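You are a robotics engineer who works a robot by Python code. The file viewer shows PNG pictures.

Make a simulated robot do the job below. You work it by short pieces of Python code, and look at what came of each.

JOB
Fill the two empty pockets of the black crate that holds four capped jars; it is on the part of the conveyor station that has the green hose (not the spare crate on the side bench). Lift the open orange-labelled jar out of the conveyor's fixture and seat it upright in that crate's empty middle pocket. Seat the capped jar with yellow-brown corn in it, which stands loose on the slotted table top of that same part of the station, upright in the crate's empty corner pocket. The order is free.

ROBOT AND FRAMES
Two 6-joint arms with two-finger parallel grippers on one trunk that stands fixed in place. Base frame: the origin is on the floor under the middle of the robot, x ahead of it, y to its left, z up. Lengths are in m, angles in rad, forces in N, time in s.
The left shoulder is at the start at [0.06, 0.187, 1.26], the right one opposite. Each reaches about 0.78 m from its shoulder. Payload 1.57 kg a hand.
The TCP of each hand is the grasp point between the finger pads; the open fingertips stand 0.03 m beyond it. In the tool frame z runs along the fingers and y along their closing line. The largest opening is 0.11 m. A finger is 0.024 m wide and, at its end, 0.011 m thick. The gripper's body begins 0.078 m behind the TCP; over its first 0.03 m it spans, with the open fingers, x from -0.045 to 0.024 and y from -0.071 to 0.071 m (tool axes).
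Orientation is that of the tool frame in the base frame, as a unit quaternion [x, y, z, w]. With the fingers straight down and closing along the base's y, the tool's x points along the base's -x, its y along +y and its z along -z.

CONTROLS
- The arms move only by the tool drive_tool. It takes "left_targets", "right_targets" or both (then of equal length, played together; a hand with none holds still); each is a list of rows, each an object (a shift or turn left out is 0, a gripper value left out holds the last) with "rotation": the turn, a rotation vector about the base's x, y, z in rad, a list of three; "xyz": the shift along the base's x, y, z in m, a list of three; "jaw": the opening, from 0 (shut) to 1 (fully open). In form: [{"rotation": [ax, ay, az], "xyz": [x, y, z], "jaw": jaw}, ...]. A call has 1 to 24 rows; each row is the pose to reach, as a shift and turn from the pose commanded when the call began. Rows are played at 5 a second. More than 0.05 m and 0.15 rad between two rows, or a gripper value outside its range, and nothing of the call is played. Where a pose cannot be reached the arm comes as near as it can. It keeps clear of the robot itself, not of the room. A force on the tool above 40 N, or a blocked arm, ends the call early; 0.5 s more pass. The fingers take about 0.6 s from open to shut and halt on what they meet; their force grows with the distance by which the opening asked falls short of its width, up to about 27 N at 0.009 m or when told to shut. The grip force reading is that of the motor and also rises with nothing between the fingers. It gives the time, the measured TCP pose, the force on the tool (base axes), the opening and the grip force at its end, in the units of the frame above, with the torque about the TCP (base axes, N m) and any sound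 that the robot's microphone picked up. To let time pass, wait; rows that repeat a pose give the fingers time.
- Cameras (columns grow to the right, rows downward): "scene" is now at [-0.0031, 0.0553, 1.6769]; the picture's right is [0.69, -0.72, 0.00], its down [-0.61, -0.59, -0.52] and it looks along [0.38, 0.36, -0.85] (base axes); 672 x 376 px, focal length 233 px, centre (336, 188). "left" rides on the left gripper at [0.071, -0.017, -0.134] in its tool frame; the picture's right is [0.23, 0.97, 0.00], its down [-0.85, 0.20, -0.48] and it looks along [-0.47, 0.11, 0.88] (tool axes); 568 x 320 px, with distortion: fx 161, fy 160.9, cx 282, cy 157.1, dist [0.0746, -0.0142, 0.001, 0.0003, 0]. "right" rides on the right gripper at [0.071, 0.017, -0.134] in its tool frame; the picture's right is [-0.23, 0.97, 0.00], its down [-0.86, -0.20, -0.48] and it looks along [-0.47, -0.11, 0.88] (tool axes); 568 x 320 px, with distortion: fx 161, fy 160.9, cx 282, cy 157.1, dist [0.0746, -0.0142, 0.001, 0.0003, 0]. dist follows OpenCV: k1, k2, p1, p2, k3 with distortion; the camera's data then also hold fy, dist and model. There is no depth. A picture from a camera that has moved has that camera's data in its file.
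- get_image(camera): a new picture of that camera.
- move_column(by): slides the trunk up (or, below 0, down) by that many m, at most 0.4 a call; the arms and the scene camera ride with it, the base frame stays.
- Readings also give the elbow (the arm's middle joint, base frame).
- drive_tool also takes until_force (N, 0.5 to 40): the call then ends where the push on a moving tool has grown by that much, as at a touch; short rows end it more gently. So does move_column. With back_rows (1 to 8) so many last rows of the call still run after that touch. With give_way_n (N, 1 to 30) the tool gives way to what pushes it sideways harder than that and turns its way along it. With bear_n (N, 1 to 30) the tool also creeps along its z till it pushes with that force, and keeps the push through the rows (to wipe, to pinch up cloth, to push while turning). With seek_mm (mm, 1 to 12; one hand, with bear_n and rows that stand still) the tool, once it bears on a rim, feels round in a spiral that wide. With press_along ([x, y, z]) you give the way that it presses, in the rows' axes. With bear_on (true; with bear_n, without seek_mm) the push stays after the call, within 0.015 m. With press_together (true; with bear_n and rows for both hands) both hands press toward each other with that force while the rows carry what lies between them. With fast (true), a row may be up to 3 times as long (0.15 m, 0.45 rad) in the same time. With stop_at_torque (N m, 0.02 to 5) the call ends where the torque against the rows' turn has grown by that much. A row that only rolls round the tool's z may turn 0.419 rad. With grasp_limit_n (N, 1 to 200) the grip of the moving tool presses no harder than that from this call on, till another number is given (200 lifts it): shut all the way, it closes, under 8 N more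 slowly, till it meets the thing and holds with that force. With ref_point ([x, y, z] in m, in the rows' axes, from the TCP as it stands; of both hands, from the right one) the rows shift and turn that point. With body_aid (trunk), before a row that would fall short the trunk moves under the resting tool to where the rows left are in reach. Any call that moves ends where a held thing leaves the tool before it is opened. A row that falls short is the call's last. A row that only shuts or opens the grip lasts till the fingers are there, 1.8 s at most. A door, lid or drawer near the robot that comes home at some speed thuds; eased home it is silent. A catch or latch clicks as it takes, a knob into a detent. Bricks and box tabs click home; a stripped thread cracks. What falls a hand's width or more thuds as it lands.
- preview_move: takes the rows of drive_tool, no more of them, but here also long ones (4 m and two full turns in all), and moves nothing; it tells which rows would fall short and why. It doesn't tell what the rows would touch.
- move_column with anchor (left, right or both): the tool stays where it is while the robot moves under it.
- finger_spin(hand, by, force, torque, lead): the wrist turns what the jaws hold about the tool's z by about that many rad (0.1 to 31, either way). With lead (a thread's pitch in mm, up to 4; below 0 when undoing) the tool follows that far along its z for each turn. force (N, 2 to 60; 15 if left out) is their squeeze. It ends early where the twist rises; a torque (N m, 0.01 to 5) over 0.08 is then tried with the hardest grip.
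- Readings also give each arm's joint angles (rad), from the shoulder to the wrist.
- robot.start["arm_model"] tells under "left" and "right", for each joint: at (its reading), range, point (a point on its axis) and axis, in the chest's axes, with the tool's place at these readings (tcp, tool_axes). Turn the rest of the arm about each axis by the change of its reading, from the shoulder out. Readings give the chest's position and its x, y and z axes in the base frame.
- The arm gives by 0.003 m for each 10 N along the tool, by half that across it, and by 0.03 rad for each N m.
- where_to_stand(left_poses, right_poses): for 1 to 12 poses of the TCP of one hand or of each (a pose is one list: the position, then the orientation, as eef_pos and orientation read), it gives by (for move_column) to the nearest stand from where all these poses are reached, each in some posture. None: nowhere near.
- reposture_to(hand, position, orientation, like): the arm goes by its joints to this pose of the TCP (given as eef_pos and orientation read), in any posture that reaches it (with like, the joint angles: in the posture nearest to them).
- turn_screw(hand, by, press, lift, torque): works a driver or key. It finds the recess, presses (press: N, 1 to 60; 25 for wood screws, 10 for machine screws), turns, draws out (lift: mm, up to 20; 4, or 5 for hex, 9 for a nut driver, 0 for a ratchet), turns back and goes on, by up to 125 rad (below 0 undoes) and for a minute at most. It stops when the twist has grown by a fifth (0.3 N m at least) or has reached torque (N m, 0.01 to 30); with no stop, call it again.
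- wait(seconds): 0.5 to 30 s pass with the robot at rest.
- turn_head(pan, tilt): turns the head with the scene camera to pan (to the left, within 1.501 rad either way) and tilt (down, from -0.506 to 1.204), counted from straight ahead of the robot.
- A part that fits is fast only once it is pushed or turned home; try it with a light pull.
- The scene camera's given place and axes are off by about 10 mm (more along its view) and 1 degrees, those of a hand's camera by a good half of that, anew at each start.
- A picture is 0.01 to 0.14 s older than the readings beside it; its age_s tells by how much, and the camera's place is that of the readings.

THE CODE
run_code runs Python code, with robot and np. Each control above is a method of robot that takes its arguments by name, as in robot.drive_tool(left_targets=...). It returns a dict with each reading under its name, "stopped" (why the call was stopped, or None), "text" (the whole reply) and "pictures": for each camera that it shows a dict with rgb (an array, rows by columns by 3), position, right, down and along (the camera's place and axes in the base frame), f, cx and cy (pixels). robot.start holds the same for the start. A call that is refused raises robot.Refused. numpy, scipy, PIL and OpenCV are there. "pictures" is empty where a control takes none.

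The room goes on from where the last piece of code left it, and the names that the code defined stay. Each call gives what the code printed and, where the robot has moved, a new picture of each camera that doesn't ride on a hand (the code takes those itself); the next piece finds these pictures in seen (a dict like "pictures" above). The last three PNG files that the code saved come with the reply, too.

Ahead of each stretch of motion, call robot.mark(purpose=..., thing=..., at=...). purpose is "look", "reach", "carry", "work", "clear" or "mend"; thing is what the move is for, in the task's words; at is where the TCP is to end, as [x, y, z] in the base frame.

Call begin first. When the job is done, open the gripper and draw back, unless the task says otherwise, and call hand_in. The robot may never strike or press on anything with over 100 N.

Request:
begin()

```text
The code runs in /workdir/runs/start0.
t: 0.0
left_eef_pos: [0.3899, 0.4177, 1.2558]
left_orientation: [0.0, 1.0, -0.001, 0.0]
left_force: [-0.4, 0.5, 1.2]
left_ft_torque: [0.03, 0.02, -0.03]
left_width: 0.1098
left_grasp_force: 0.2
left_joint angles: [0.606, 0.421, 0.0, 1.312, 0.0, 1.41, -0.606]
left_elbow: [0.1836, 0.2719, 1.5054]
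right_eef_pos: [0.4053, 0.0478, 1.2264]
right_orientation: [0.001, 1.0, 0.0, -0.001]
right_force: [0.4, -0.3, 0.0]
right_ft_torque: [-0.03, 0.02, 0.02]
right_width: 0.1101
right_grasp_force: 0.0
right_joint angles: [-0.599, 0.485, 0.0, 1.325, 0.0, 1.33, 0.6]
right_elbow: [0.1943, -0.0943, 1.4969]
trunk travel left (down, up): [-0.788, 0.202]
chest position: [0.0019, 0.0018, 1.2592]
chest axes: [[1.0, 0.0, -0.0011], [0.0, 1.0, -0.0013], [0.0011, 0.0013, 1.0]]
head pan, tilt: [0.768, 1.016]
at 0 s; pictures: scene
```

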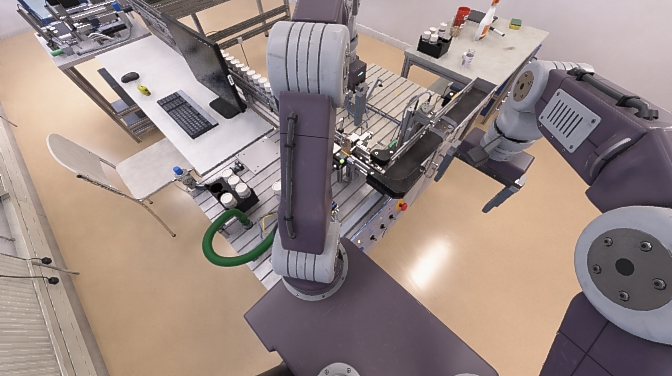

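```python
from PIL import Image
import cv2, pickle
print(robot.start.keys())
print(robot.start['arm_model'])
def save(p,name,s=2):
    im=Image.fromarray(p['rgb']); im=im.resize((im.width*s,im.height*s),Image.LANCZOS); im.save(name)
P={}
for c in ['scene','left','right']:
    r=robot.get_image(camera=c); p=r['pictures'][c]; P[c+'0']=p
    print(c,{k:v for k,v in p.items() if k!='rgb'})
    save(p,c+'0.png',3 if c=='scene' else 2)
```

```text
dict_keys(['stopped', 'text', 't', 'left_eef_pos', 'left_orientation', 'left_force', 'left_ft_torque', 'left_width', 'left_grasp_force', 'left_joint angles', 'left_elbow', 'right_eef_pos', 'right_orientation', 'right_force', 'right_ft_torque', 'right_width', 'right_grasp_force', 'right_joint angles', 'right_elbow', 'trunk travel left (down, up)', 'chest position', 'chest axes', 'head pan, tilt', 'pictures', 'arm_model'])
{'left': {'at': [0.60545, 0.41993, 0.0, 1.31196, -0.00017, 1.40953, -0.60545], 'range': [[-2.25147, 2.25147], [-0.31416, 2.70526], [0.0, 0.0], [0.03491, 2.56563], [-2.86234, 2.86234], [-0.95993, 2.00713], [-3.00197, 3.00197]], 'point': [[0.0587, 0.1859, -0.0994], [0.0586, 0.1858, 0.0006], [0.0872, 0.2055, 0.079], [0.1791, 0.2691, 0.2481], [0.2488, 0.3173, 0.2684], [0.3875, 0.4133, 0.2412], [0.3876, 0.4134, 0.1712]], 'axis': [[-0.0011, -0.0013, 1.0], [-0.5692, 0.8222, 0.0004], [0.0, 0.0, 0.0], [-0.5692, 0.8222, 0.0004], [-0.8117, -0.562, 0.1586], [-0.5692, 0.8222, 0.0007], [-0.0012, -0.0017, 1.0]], 'slides': [False, False, False, False, False, False, False], 'tcp': [0.3878, 0.4137, -0.0018], 'tool_axes': [[-1.0, 0.0, -0.0012], [0.0, 1.0, 0.0017], [0.0012, 0.0017, -1.0]]}, 'right': {'at': [-0.5983, 0.48573, 0.0, 1.32453, -0.0007, 1.33046, 0.59987], 'range': [[-2.25147, 2.25147], [-0.31416, 2.70526], [0.0, 0.0], [0.03491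, 2.56563], [-2.86234, 2.86234], [-0.95993, 2.00713], [-3.00197, 3.00197]], 'point': [[0.0587, -0.1889, -0.0998], [0.0586, -0.189, 0.0002], [0.0916, -0.1666, 0.076], [0.1929, -0.0975, 0.2375], [0.264, -0.0491, 0.251], [0.4012, 0.0445, 0.2108], [0.4014, 0.0446, 0.1408]], 'axis': [[0.0011, 0.0013, -1.0], [-0.5633, 0.8263, 0.0004], [0.0, 0.0, 0.0], [-0.5633, 0.8263, 0.0004], [0.803, 0.5475, -0.2354], [-0.5634, 0.8262, -0.0002], [0.0023, 0.0013, -1.0]], 'slides': [False, False, False, False, False, False, False], 'tcp': [0.4018, 0.0448, -0.0322], 'tool_axes': [[-1.0, 0.0014, -0.0023], [0.0014, 1.0, 0.0013], [0.0023, 0.0013, -1.0]]}}
scene {'position': array([-0.0031,  0.0553,  1.6769]), 'right': array([ 6.944e-01, -7.196e-01,  2.000e-04]), 'down': array([-0.6125, -0.5911, -0.5248]), 'along': array([ 0.3778,  0.3643, -0.8512]), 'f': 233.1, 'cx': 336.0, 'cy': 188.0, 'age_s': 0.037}
left {'position': array([0.3184, 0.4016, 1.3894]), 'right': array([-0.227 ,  0.9739, -0.001 ]), 'down': array([0.8565, 0.2   , 0.4758]), 'along': array([ 0.4635,  0.1072, -0.8796]), 'f': 161.0, 'cx': 282.0, 'cy': 157.1, 'fy': 160.9, 'dist': array([ 0.0746, -0.0142,  0.001 ,  0.0003,  0.    ]), 'model': 'radial', 'age_s': 0.024}
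right {'position': array([0.3339, 0.0645, 1.3589]), 'right': array([ 0.2282,  0.9736, -0.0029]), 'down': array([ 0.8554, -0.199 ,  0.4783]), 'along': array([ 0.465 , -0.1116, -0.8782]), 'f': 161.0, 'cx': 282.0, 'cy': 157.1, 'fy': 160.9, 'dist': array([ 0.0746, -0.0142,  0.001 ,  0.0003,  0.    ]), 'model': 'radial', 'age_s': 0.028}
at 0 s; pictures: left0.png, right0.png
```

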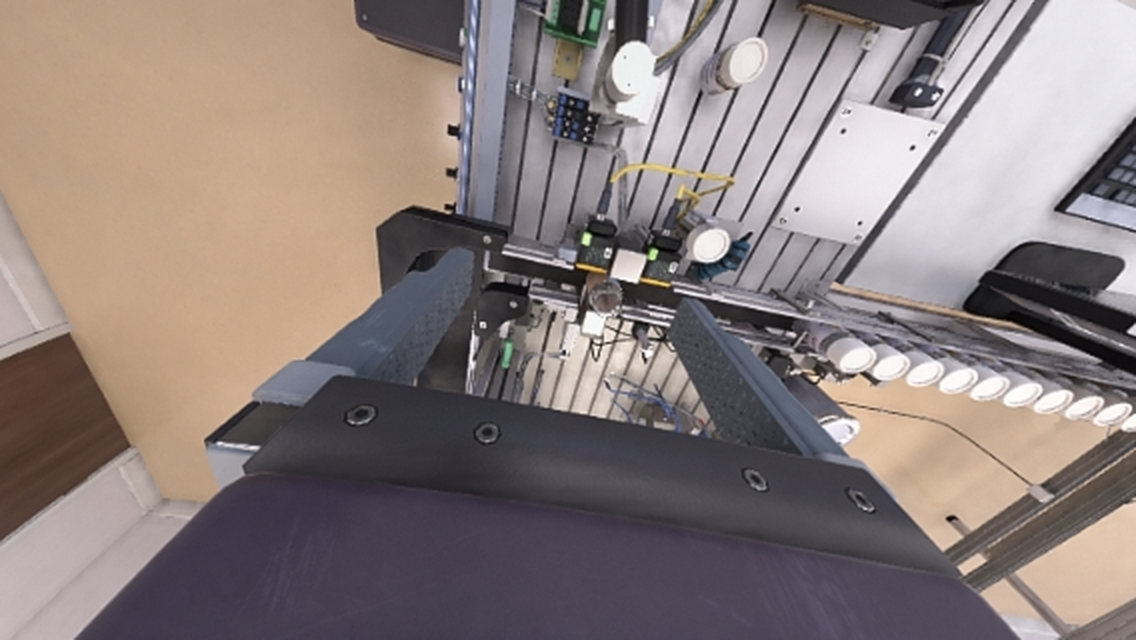

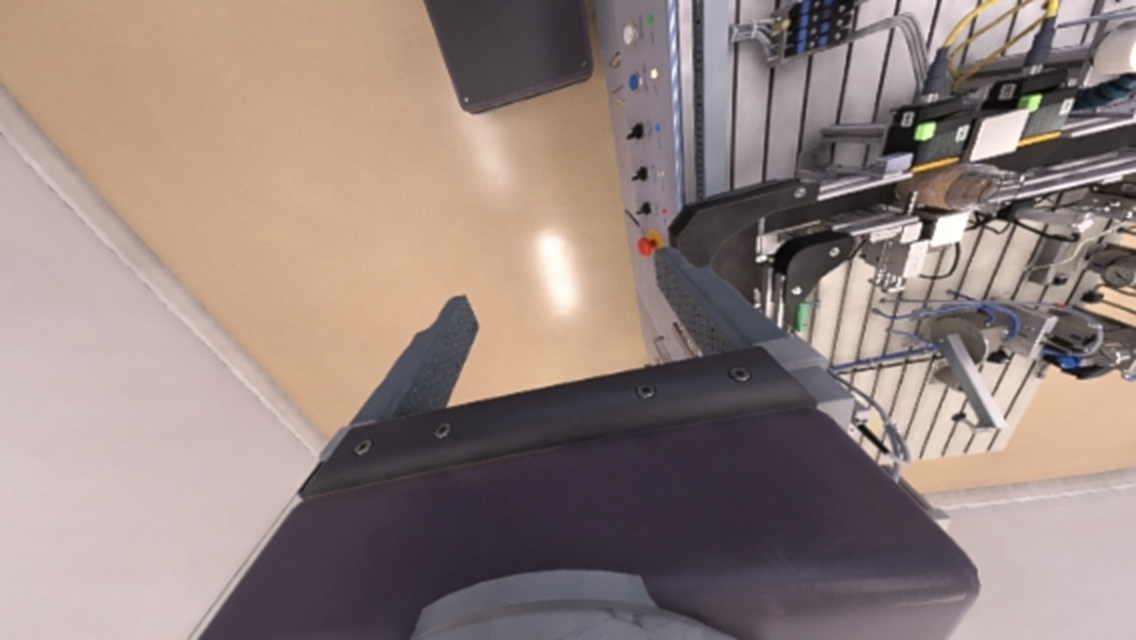

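View /workdir/runs/start0/scene0.png

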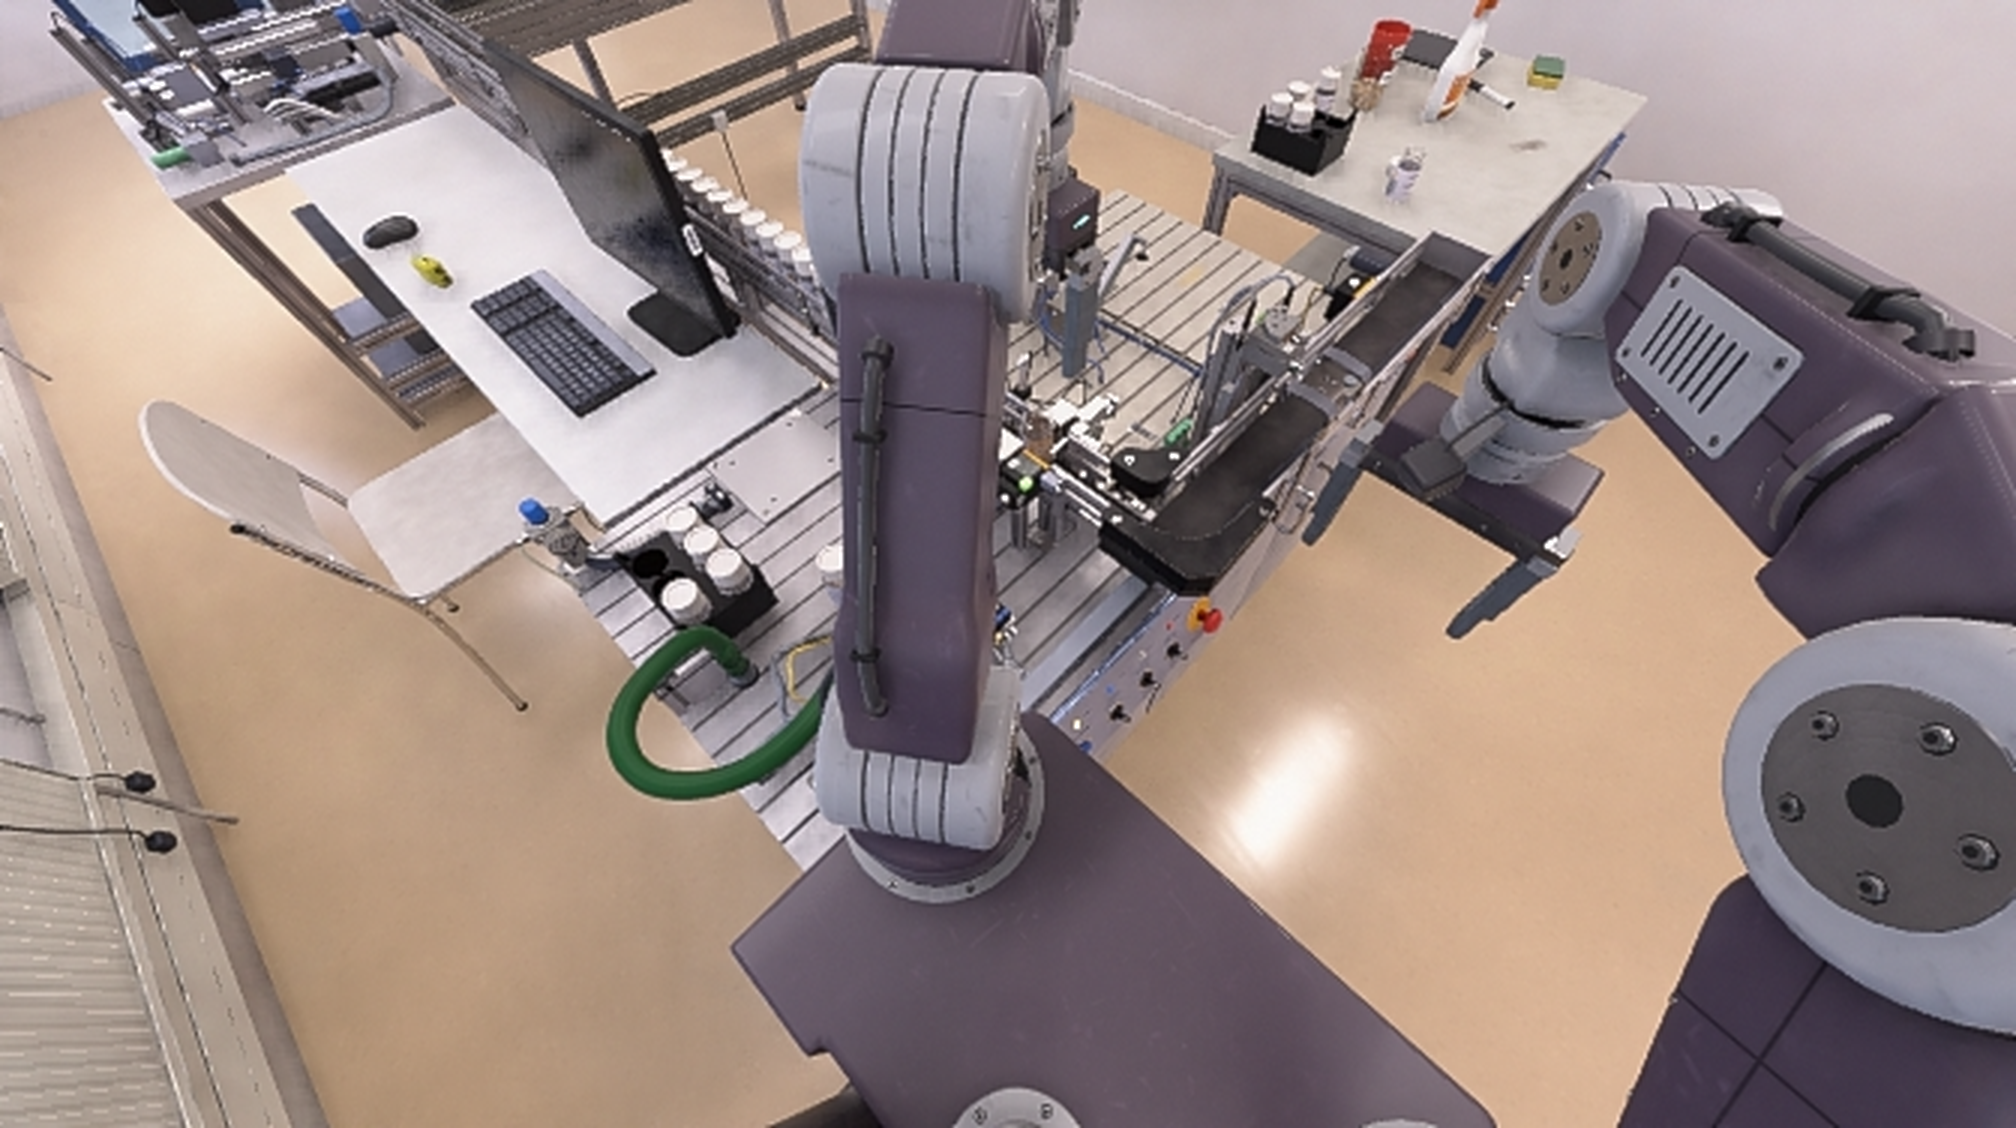

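```python
def crop(p,box,name,s=8,grid=10):
    from PIL import ImageDraw
    im=Image.fromarray(p['rgb']).crop(box); im=im.resize((im.width*s,im.height*s),Image.BICUBIC)
    d=ImageDraw.Draw(im)
    if grid:
        for u in range((box[0]//grid+1)*grid,box[2],grid):
            x=(u-box[0]+0.5)*s; d.line([(x,0),(x,8)],fill=(255,0,0)); d.text((x-8,9),str(u),fill=(255,0,0))
        for v in range((box[1]//grid+1)*grid,box[3],grid):
            y=(v-box[1]+0.5)*s; d.line([(0,y),(8,y)],fill=(255,0,0)); d.text((10,y-5),str(v),fill=(255,0,0))
    im.save(name)
def ray(p,u,v):
    if 'dist' in p:
        K=np.array([[p['f'],0,p['cx']],[0,p['fy'],p['cy']],[0,0,1]])
        x,y=cv2.undistortPoints(np.array([[[u,v]]],float),K,np.array(p['dist']))[0,0]
    else:
        x=(u-p['cx'])/p['f']; y=(v-p['cy'])/p['f']
    d=x*np.array(p['right'])+y*np.array(p['down'])+np.array(p['along'])
    return np.array(p['position']),d/np.linalg.norm(d)
def atz(p,u,v,z):
    o,d=ray(p,u,v); return o+d*(z-o[2])/d[2]
def proj(p,X):
    X=np.atleast_2d(X)-p['position']
    c=np.stack([X@p['right'],X@p['down'],X@p['along']],1)
    K=np.array([[p['f'],0,p['cx']],[0,p.get('fy',p['f']),p['cy']],[0,0,1]])
    uv,_=cv2.projectPoints(c,np.zeros(3),np.zeros(3),K,np.array(p.get('dist',np.zeros(5)),float))
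    return uv[:,0]
def tri(obs):
    A=np.zeros((3,3));b=np.zeros(3)
    for p,u,v in obs:
        o,d=ray(p,u,v);M=np.eye(3)-np.outer(d,d);A+=M;b+=M@o
    X=np.linalg.solve(A,b)
    return X,[np.round(proj(p,X)[0]-[u,v],1) for p,u,v in obs]
np.set_printoptions(precision=4,suppress=True)
crop(P['scene0'],(170,130,310,270),'a.png',8)
crop(P['left0'],(250,0,450,190),'b.png',6)
crop(P['right0'],(400,0,568,160),'c.png',7)
```

```text
at 0 s; pictures: a.png, b.png, c.png
```

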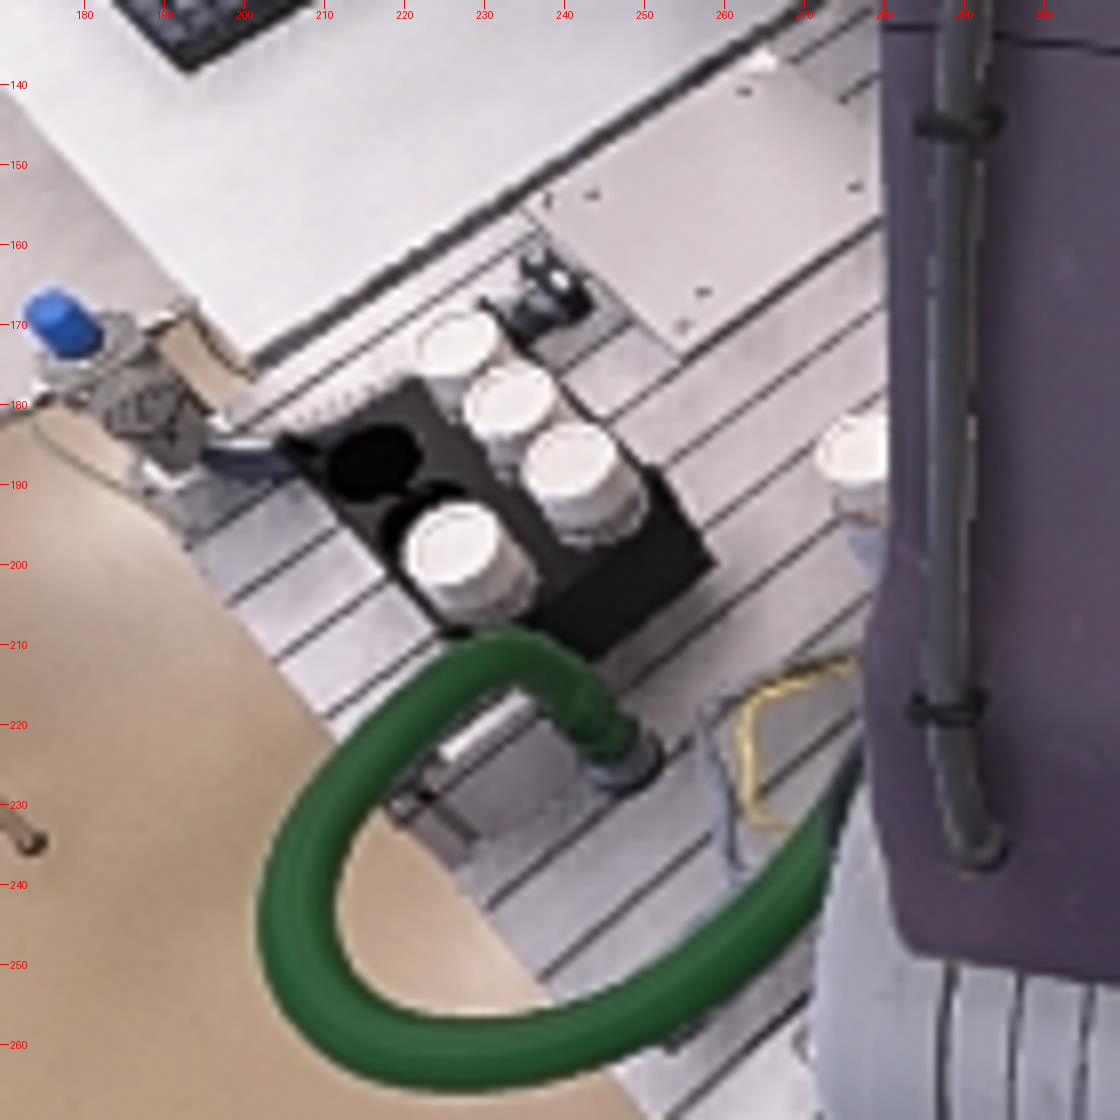

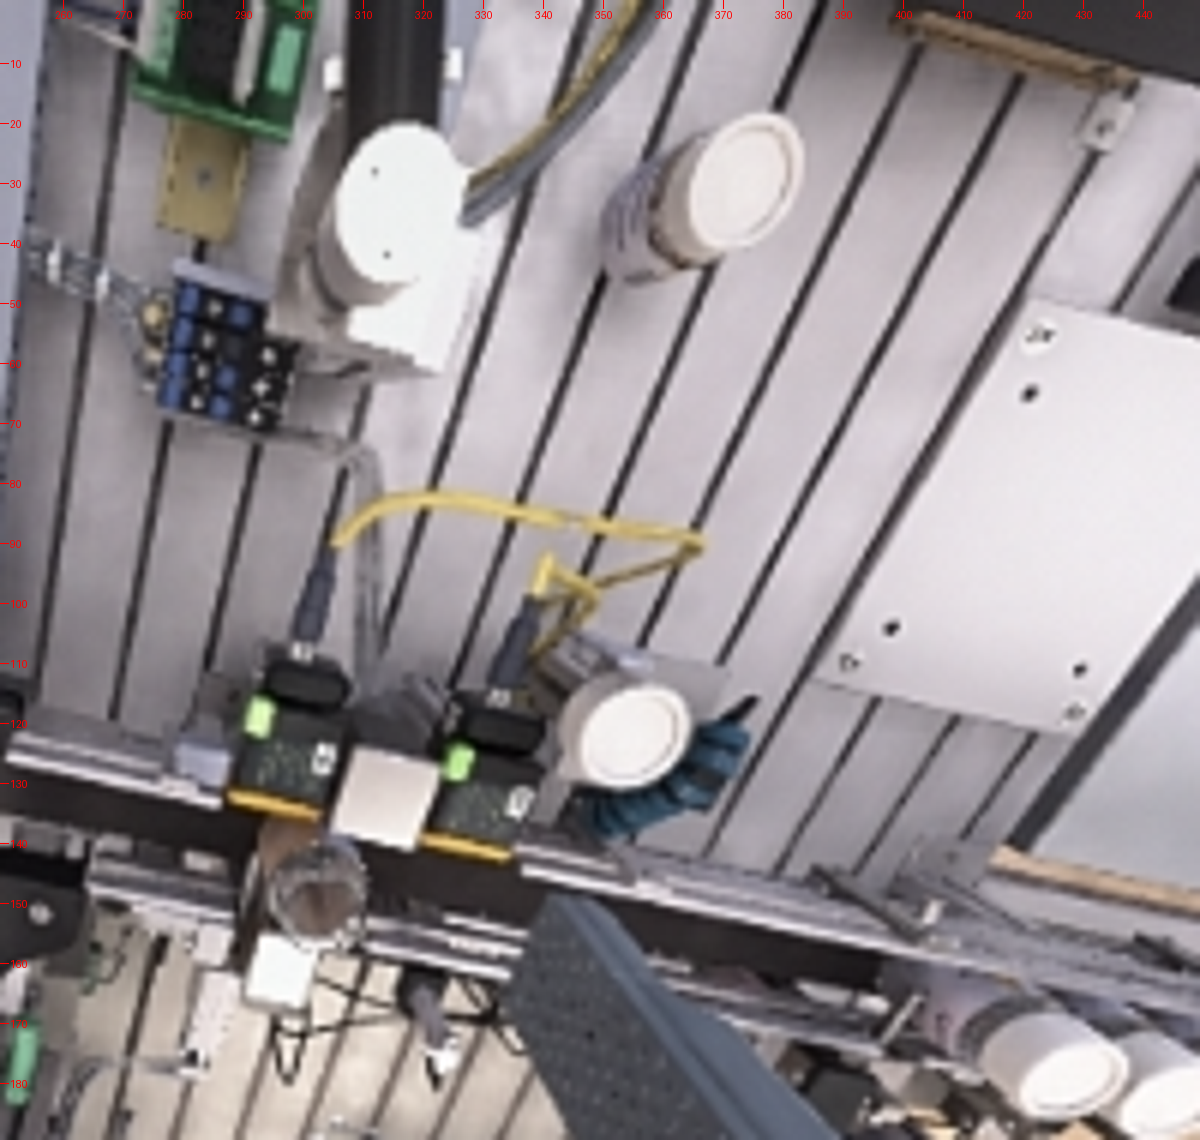

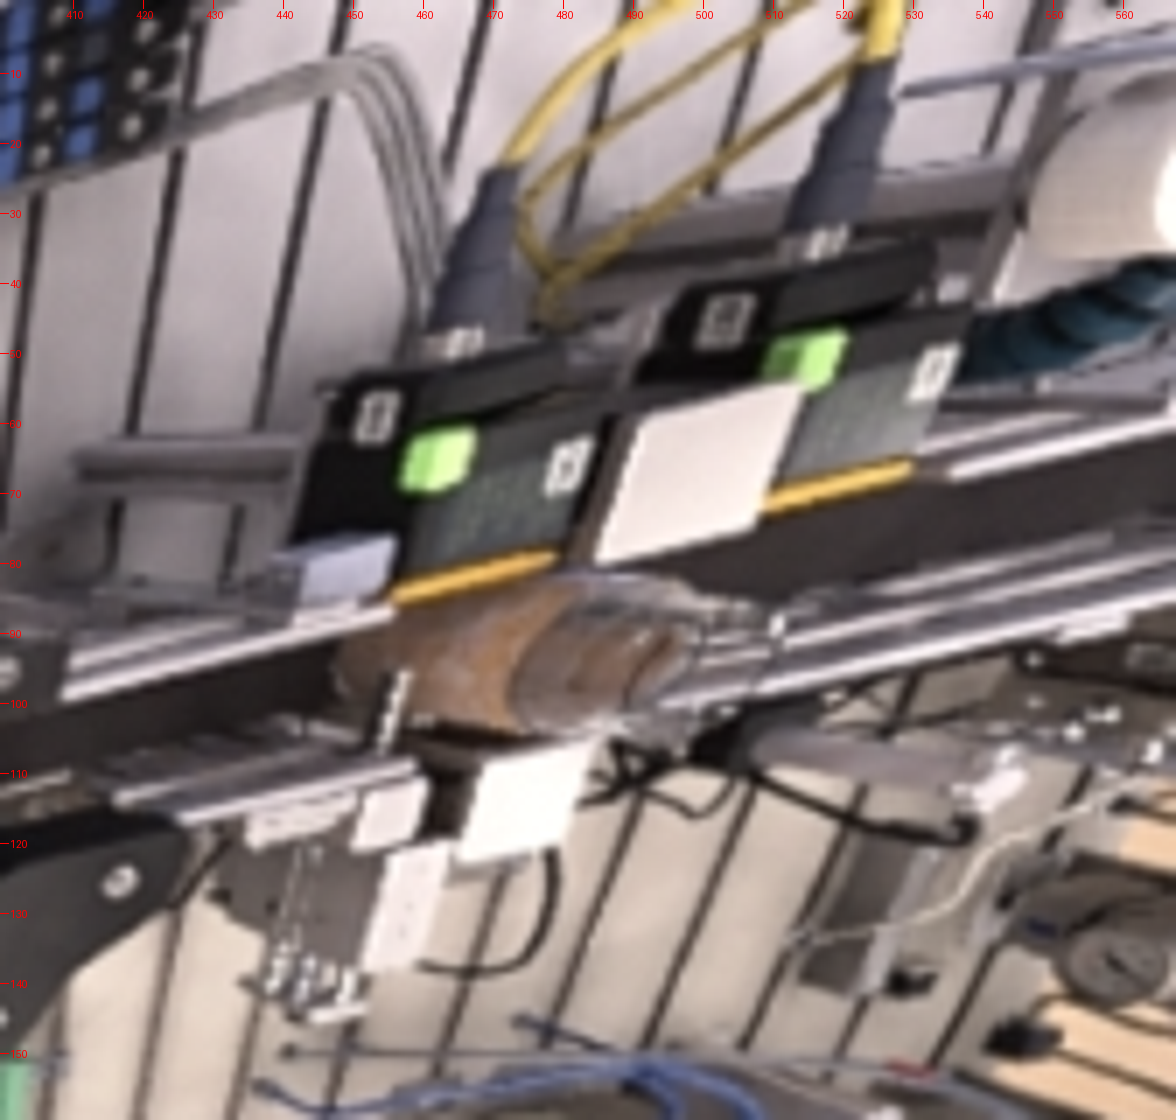

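```python
S,L,R=P['scene0'],P['left0'],P['right0']
crop(S,(320,110,400,190),'a.png',12)
crop(L,(275,115,335,175),'b.png',16,5)
print('corn cap',tri([(S,277.5,185.5),(L,373.8,29.5)]))
print('plate hole',tri([(S,257.4,166),(L,421,65)]))
print('plate hole',tri([(S,276.3,152.8),(L,398,104)]))
print('plate hole',tri([(S,262.4,141),(L,429.3,111)]))
print('green led',tri([(L,292.7,119),(R,462,65)]))
print('green led2',tri([(L,326,126.5),(R,515,51)]))
print('white sq',tri([(L,313.5,132.5),(R,499,67)]))
print('white sq2',tri([(L,296.3,161),(R,474.5,114)]))
print('jar mouth',tri([(L,302.5,148),(R,501,94)]))
```

```text
corn cap (array([0.195 , 0.5956, 0.8658]), [array([-2.4, -1.1]), array([-5.1,  1.8])])
plate hole (array([0.2222, 0.8152, 0.7757]), [array([-2. , -1.6]), array([-5. ,  0.4])])
plate hole (array([0.3418, 0.8242, 0.7636]), [array([-1.9, -1.4]), array([-4. ,  0.1])])
plate hole (array([0.3394, 0.9318, 0.7753]), [array([-1.7, -1.8]), array([-4.6, -0.6])])
green led (array([0.4338, 0.4613, 0.9119]), [array([ 0.2, -1.1]), array([-0. ,  1.5])])
green led2 (array([0.4344, 0.5675, 0.9055]), [array([ 0.3, -1.3]), array([-0.1,  1.9])])
white sq (array([0.4573, 0.5329, 0.9184]), [array([ 0.3, -1.3]), array([0. , 1.8])])
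white sq2 (array([0.557 , 0.5058, 0.93  ]), [array([ 0.3, -1.9]), array([0.6, 2.4])])
jar mouth (array([0.4985, 0.5042, 0.9657]), [array([ 0. , -0.2]), array([0. , 0.2])])
at 0 s; pictures: a.png, b.png
```

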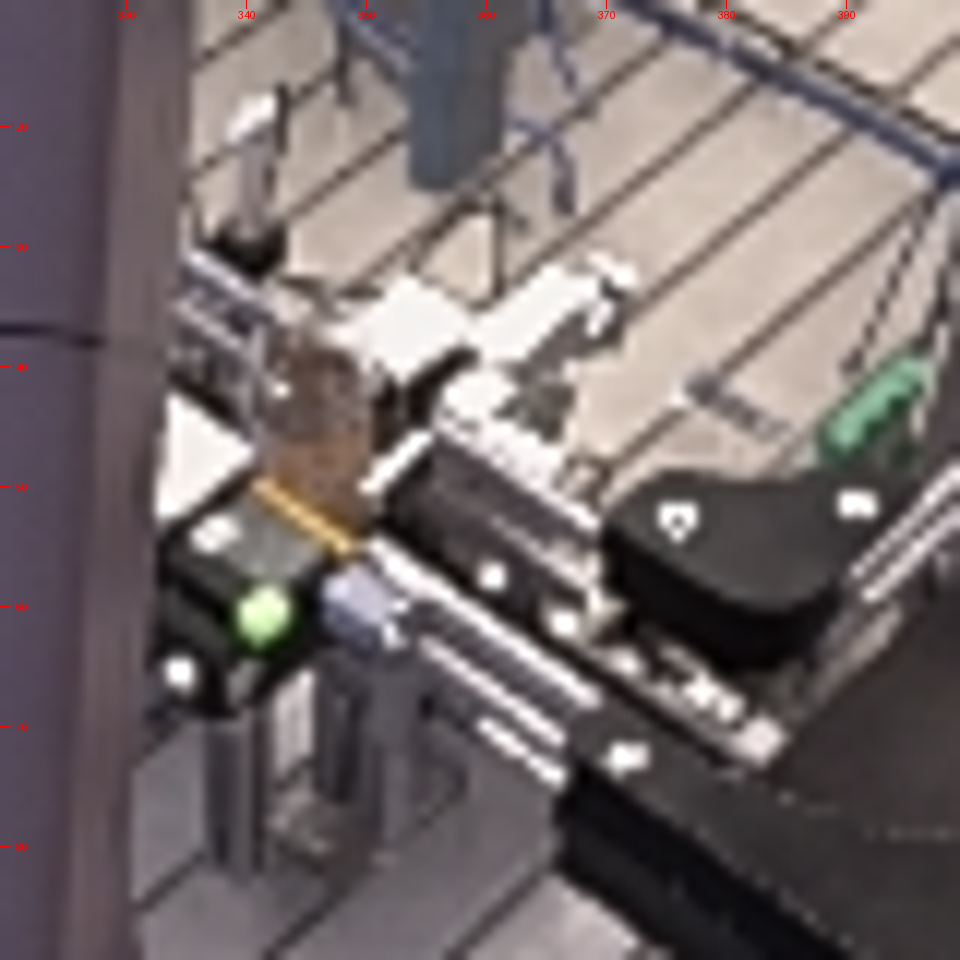

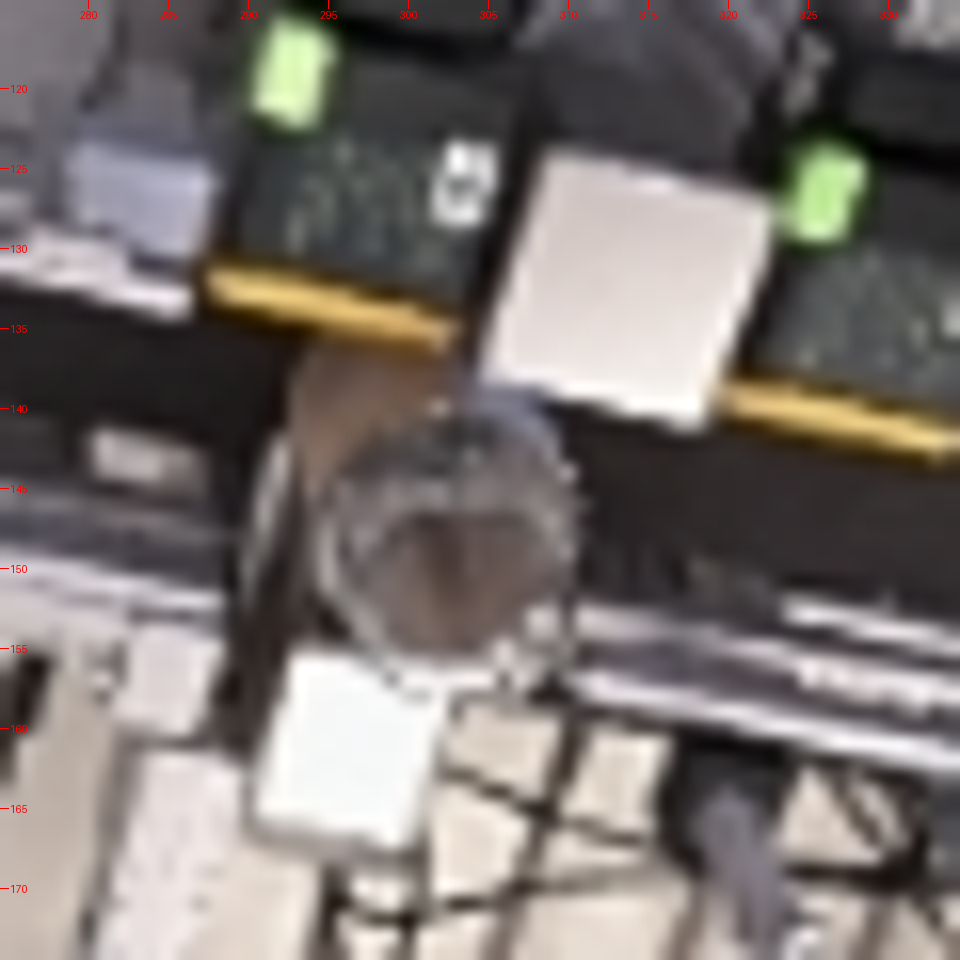

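```python
for n,uv,z in [('cap1',(226.5,172.7),.87),('cap2',(233,179.3),.87),('cap3',(240.7,187),.87),('cap4',(226,197.5),.87),('corner',(216,187.3),.82),('hosefoot',(248,224.5),.77)]:
    print(n,atz(S,*uv,z))
robot.mark(purpose='look',thing='black crate and corn jar',at=[0.39,0.418,1.256])
r=robot.turn_head(pan=1.45,tilt=1.0)
print(r['text'])
p=robot.get_image(camera='scene')['pictures']['scene'];P['scene1']=p;S1=p
print({k:v for k,v in p.items() if k!='rgb'})
crop(p,(280,90,480,270),'a.png',6)
```

```text
cap1 [0.0876 0.7874 0.87  ]
cap2 [0.0879 0.7386 0.87  ]
cap3 [0.0886 0.6835 0.87  ]
cap4 [0.0202 0.6838 0.87  ]
corner [0.0192 0.798  0.82  ]
hosefoot [0.0161 0.5832 0.77  ]
t: 1.5
left_eef_pos: [0.3898, 0.4176, 1.2557]
left_orientation: [0.0, 1.0, -0.001, 0.0]
left_force: [-0.1, -0.4, 0.3]
left_ft_torque: [0.0, -0.01, 0.04]
left_width: 0.1098
left_grasp_force: 0.1
left_joint angles: [0.606, 0.421, 0.0, 1.311, 0.0, 1.41, -0.606]
left_elbow: [0.1836, 0.2719, 1.5054]
right_eef_pos: [0.4052, 0.0477, 1.2266]
right_orientation: [0.001, 1.0, 0.0, -0.002]
right_force: [0.2, -0.2, -1.3]
right_ft_torque: [0.02, -0.01, 0.01]
right_width: 0.1101
right_grasp_force: 0.1
right_joint angles: [-0.599, 0.487, 0.0, 1.323, -0.002, 1.333, 0.6]
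right_elbow: [0.1943, -0.0943, 1.4969]
trunk travel left (down, up): [-0.788, 0.202]
chest position: [0.0019, 0.0018, 1.2592]
chest axes: [[1.0, 0.0, -0.0011], [0.0, 1.0, -0.0013], [0.0011, 0.0013, 1.0]]
head pan, tilt: [1.45, 1.0]
{'position': array([-0.0487,  0.0794,  1.6782]), 'right': array([ 0.9927, -0.1208, -0.001 ]), 'down': array([-0.1023, -0.8363, -0.5386]), 'along': array([ 0.0643,  0.5348, -0.8425]), 'f': 233.1, 'cx': 336.0, 'cy': 188.0, 'age_s': 0.028}
at 1 s; pictures: scene, a.png
```

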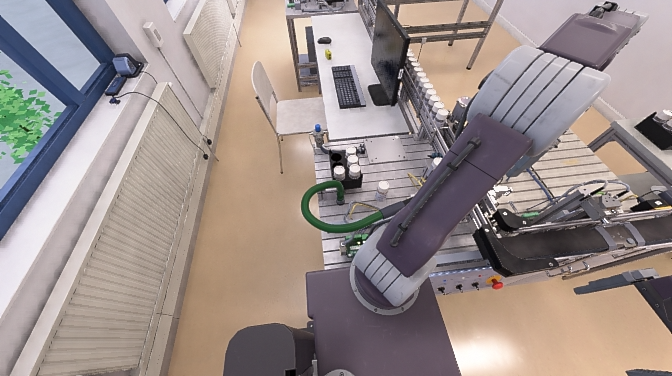

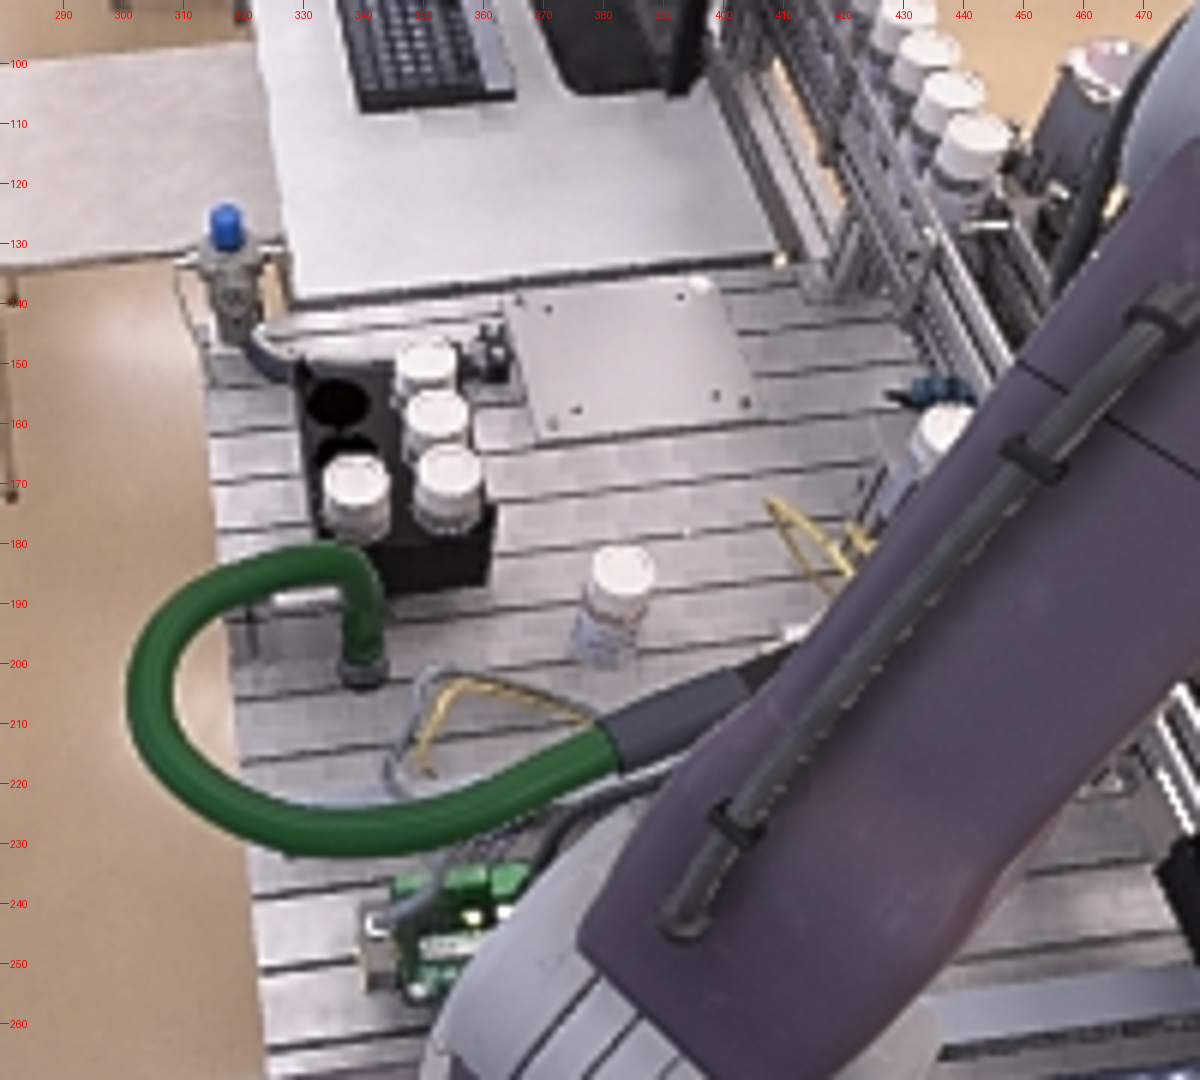

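```python
from scipy import ndimage as ndi
def green(p):
    a=p['rgb'].astype(float); g=(a[...,1]-0.5*(a[...,0]+a[...,2]))/(a.sum(2)+30)
    return g
def centerline(p,box):
    g=cv2.resize(green(p),None,fx=6,fy=6,interpolation=cv2.INTER_CUBIC)>0.06
    m=np.zeros_like(g);m[box[1]*6:box[3]*6,box[0]*6:box[2]*6]=1;g&=m
    D=ndi.distance_transform_edt(g)/6
    return D
D0=centerline(S,(195,200,285,275));D1=centerline(S1,(295,175,390,240))
def samp(D,uv): return ndi.map_coordinates(D,[(uv[:,1]+.5)*6-.5,(uv[:,0]+.5)*6-.5],order=1)
for uv in [(339.7,193),(339,186),(334,183),(326,184),(318,187),(310,192.5),(305,200),(304.5,207),(307,214),(313,221),(322,226),(335,228.5),(350,226),(365,220.5),(377,215.5)]:
    # refine to ridge
    zs=np.arange(0.74,1.2,0.002)
    X=np.array([atz(S1,*uv,z) for z in zs]); d=samp(D0,proj(S,X)); i=d.argmax()
    print(uv,round(samp(D1,np.array([uv]))[0],1),X[i],round(d[i],1), (zs[d>d[i]-0.4].min(),zs[d>d[i]-0.4].max()))
for n,a,b in [('cap1',(226.5,172.7),(350.2,149.2)),('cap2',(233,179.3),(352,157.5)),('cap3',(240.7,187),(354.3,167)),('cap4',(226,197.5),(338.7,168.5)),('corner',(216,187.3),(335.4,156.5)),('h1',(257.4,166),(375.5,157.8)),('h2',(276.3,152.8),(398.8,155.3)),('h3',(262.4,141),(392.8,138.8)),('h4',(243.5,153.7),(370.8,140.8))]:
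    print(n,tri([(S,*a),(S1,*b)]))
```

```text
(339.7, 193) 2.9 [0.0128 0.4859 1.004 ] 3.4 (np.float64(0.9880000000000002), np.float64(1.0200000000000002))
(339, 186) 2.4 [-0.004   0.3891  1.198 ] 3.0 (np.float64(1.0060000000000002), np.float64(1.1980000000000004))
(334, 183) 2.9 [-0.0053  0.4941  1.056 ] 2.0 (np.float64(1.0160000000000002), np.float64(1.0820000000000003))
(326, 184) 2.5 [-0.0256  0.6251  0.858 ] 3.6 (np.float64(0.782), np.float64(0.9080000000000001))
(318, 187) 3.1 [-0.0586  0.5333  0.982 ] 3.8 (np.float64(0.9440000000000002), np.float64(1.0160000000000002))
(310, 192.5) 3.2 [-0.0829  0.4552  1.076 ] 4.3 (np.float64(1.0580000000000003), np.float64(1.0900000000000003))
(305, 200) 3.4 [-0.097   0.4157  1.102 ] 4.8 (np.float64(1.0900000000000003), np.float64(1.1140000000000003))
(304.5, 207) 3.6 [-0.0971  0.3781  1.13  ] 4.9 (np.float64(1.1200000000000003), np.float64(1.1400000000000003))
(307, 214) 3.7 [-0.0889  0.3395  1.164 ] 4.9 (np.float64(1.1520000000000004), np.float64(1.1740000000000004))
(313, 221) 3.5 [-0.0739  0.3033  1.198 ] 4.5 (np.float64(1.1740000000000004), np.float64(1.1980000000000004))
(322, 226) 3.5 [-0.0608  0.4886  0.74  ] 3.2 (np.float64(0.74), np.float64(1.1980000000000004))
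(335, 228.5) 3.9 [-0.015   0.3903  0.932 ] 4.4 (np.float64(0.8820000000000001), np.float64(0.9780000000000002))
(350, 226) 2.9 [0.029  0.3629 1.004 ] 3.5 (np.float64(0.9880000000000002), np.float64(1.0320000000000003))
(365, 220.5) 2.8 [0.1287 0.4916 0.74  ] 0.0 (np.float64(0.74), np.float64(1.1980000000000004))
(377, 215.5) 3.5 [0.1861 0.5089 0.74  ] 0.0 (np.float64(0.74), np.float64(1.1980000000000004))
cap1 (array([0.0692, 0.6347, 1.0447]), [array([-0.6, -1.2]), array([-0.1,  1.2])])
cap2 (array([0.0693, 0.5952, 1.0457]), [array([-0.6, -1.2]), array([-0.2,  1.2])])
cap3 (array([0.0693, 0.5481, 1.0512]), [array([-0.7, -1.3]), array([-0.2,  1.3])])
cap4 (array([0.0159, 0.5453, 1.0551]), [array([-0.7, -1.3]), array([-0.2,  1.3])])
corner (array([0.015 , 0.6308, 1.0181]), [array([-0.5, -1. ]), array([-0.1,  0.9])])
h1 (array([0.1809, 0.6606, 0.9507]), [array([-0.4, -0.9]), array([-0.1,  1. ])])
h2 (array([0.2586, 0.6276, 0.9917]), [array([-0.6, -1.2]), array([-0.2,  1.3])])
h3 (array([0.2615, 0.7232, 0.9831]), [array([-0.5, -1.1]), array([-0.1,  1.2])])
h4 (array([0.1736, 0.7323, 0.9729]), [array([-0.6, -1.2]), array([-0.1,  1.2])])
at 1 s; pictures: none, as the robot has not moved
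```

```python
def avgimg(cam,n=6):
    ps=[robot.get_image(camera=cam)['pictures'][cam] for i in range(n)]
    p=dict(ps[-1]); p['rgb']=np.clip(np.mean([q['rgb'].astype(float) for q in ps],0)+.5,0,255).astype(np.uint8); p['cam']=cam; return p
for k in P: P[k]['cam']=k.rstrip('0123456789')
def ortho(p,z,x0,x1,y0,y1,res=0.001):
    xs=np.arange(x0,x1,res); ys=np.arange(y1,y0,-res)
    Xg,Yg=np.meshgrid(xs,ys); X=np.stack([Xg.ravel(),Yg.ravel(),np.full(Xg.size,z)],1)
    uv=fproj(p,X).reshape(Xg.shape+(2,)).astype(np.float32)
    return cv2.remap(p['rgb'],uv[...,0],uv[...,1],cv2.INTER_CUBIC)
def fproj(p,X):
    X=np.atleast_2d(X)-p['position']
    zc=X@p['along']; zc=np.where(zc<1e-3,1e-3,zc); x=X@p['right']/zc; y=X@p['down']/zc
    if 'dist' in p:
        k1,k2,p1,p2,k3=p['dist']; r2=x*x+y*y; r2c=np.minimum(r2,5); k=1+k1*r2c+k2*r2c*r2c
        x,y=x*k+2*p1*x*y+p2*(r2+2*x*x), y*k+p1*(r2+2*y*y)+2*p2*x*y
    return np.stack([p['f']*x+p['cx'],p.get('fy',p['f'])*y+p['cy']],1)
proj=fproj
ims=[ortho(p,0.77,-0.15,0.85,0.2,1.05,0.0015) for p in (S,S1,L,R)]
Image.fromarray(np.vstack([np.hstack(ims[:2]),np.hstack(ims[2:])])).save('a.png')
```

```text
at 1 s; pictures: a.png
```

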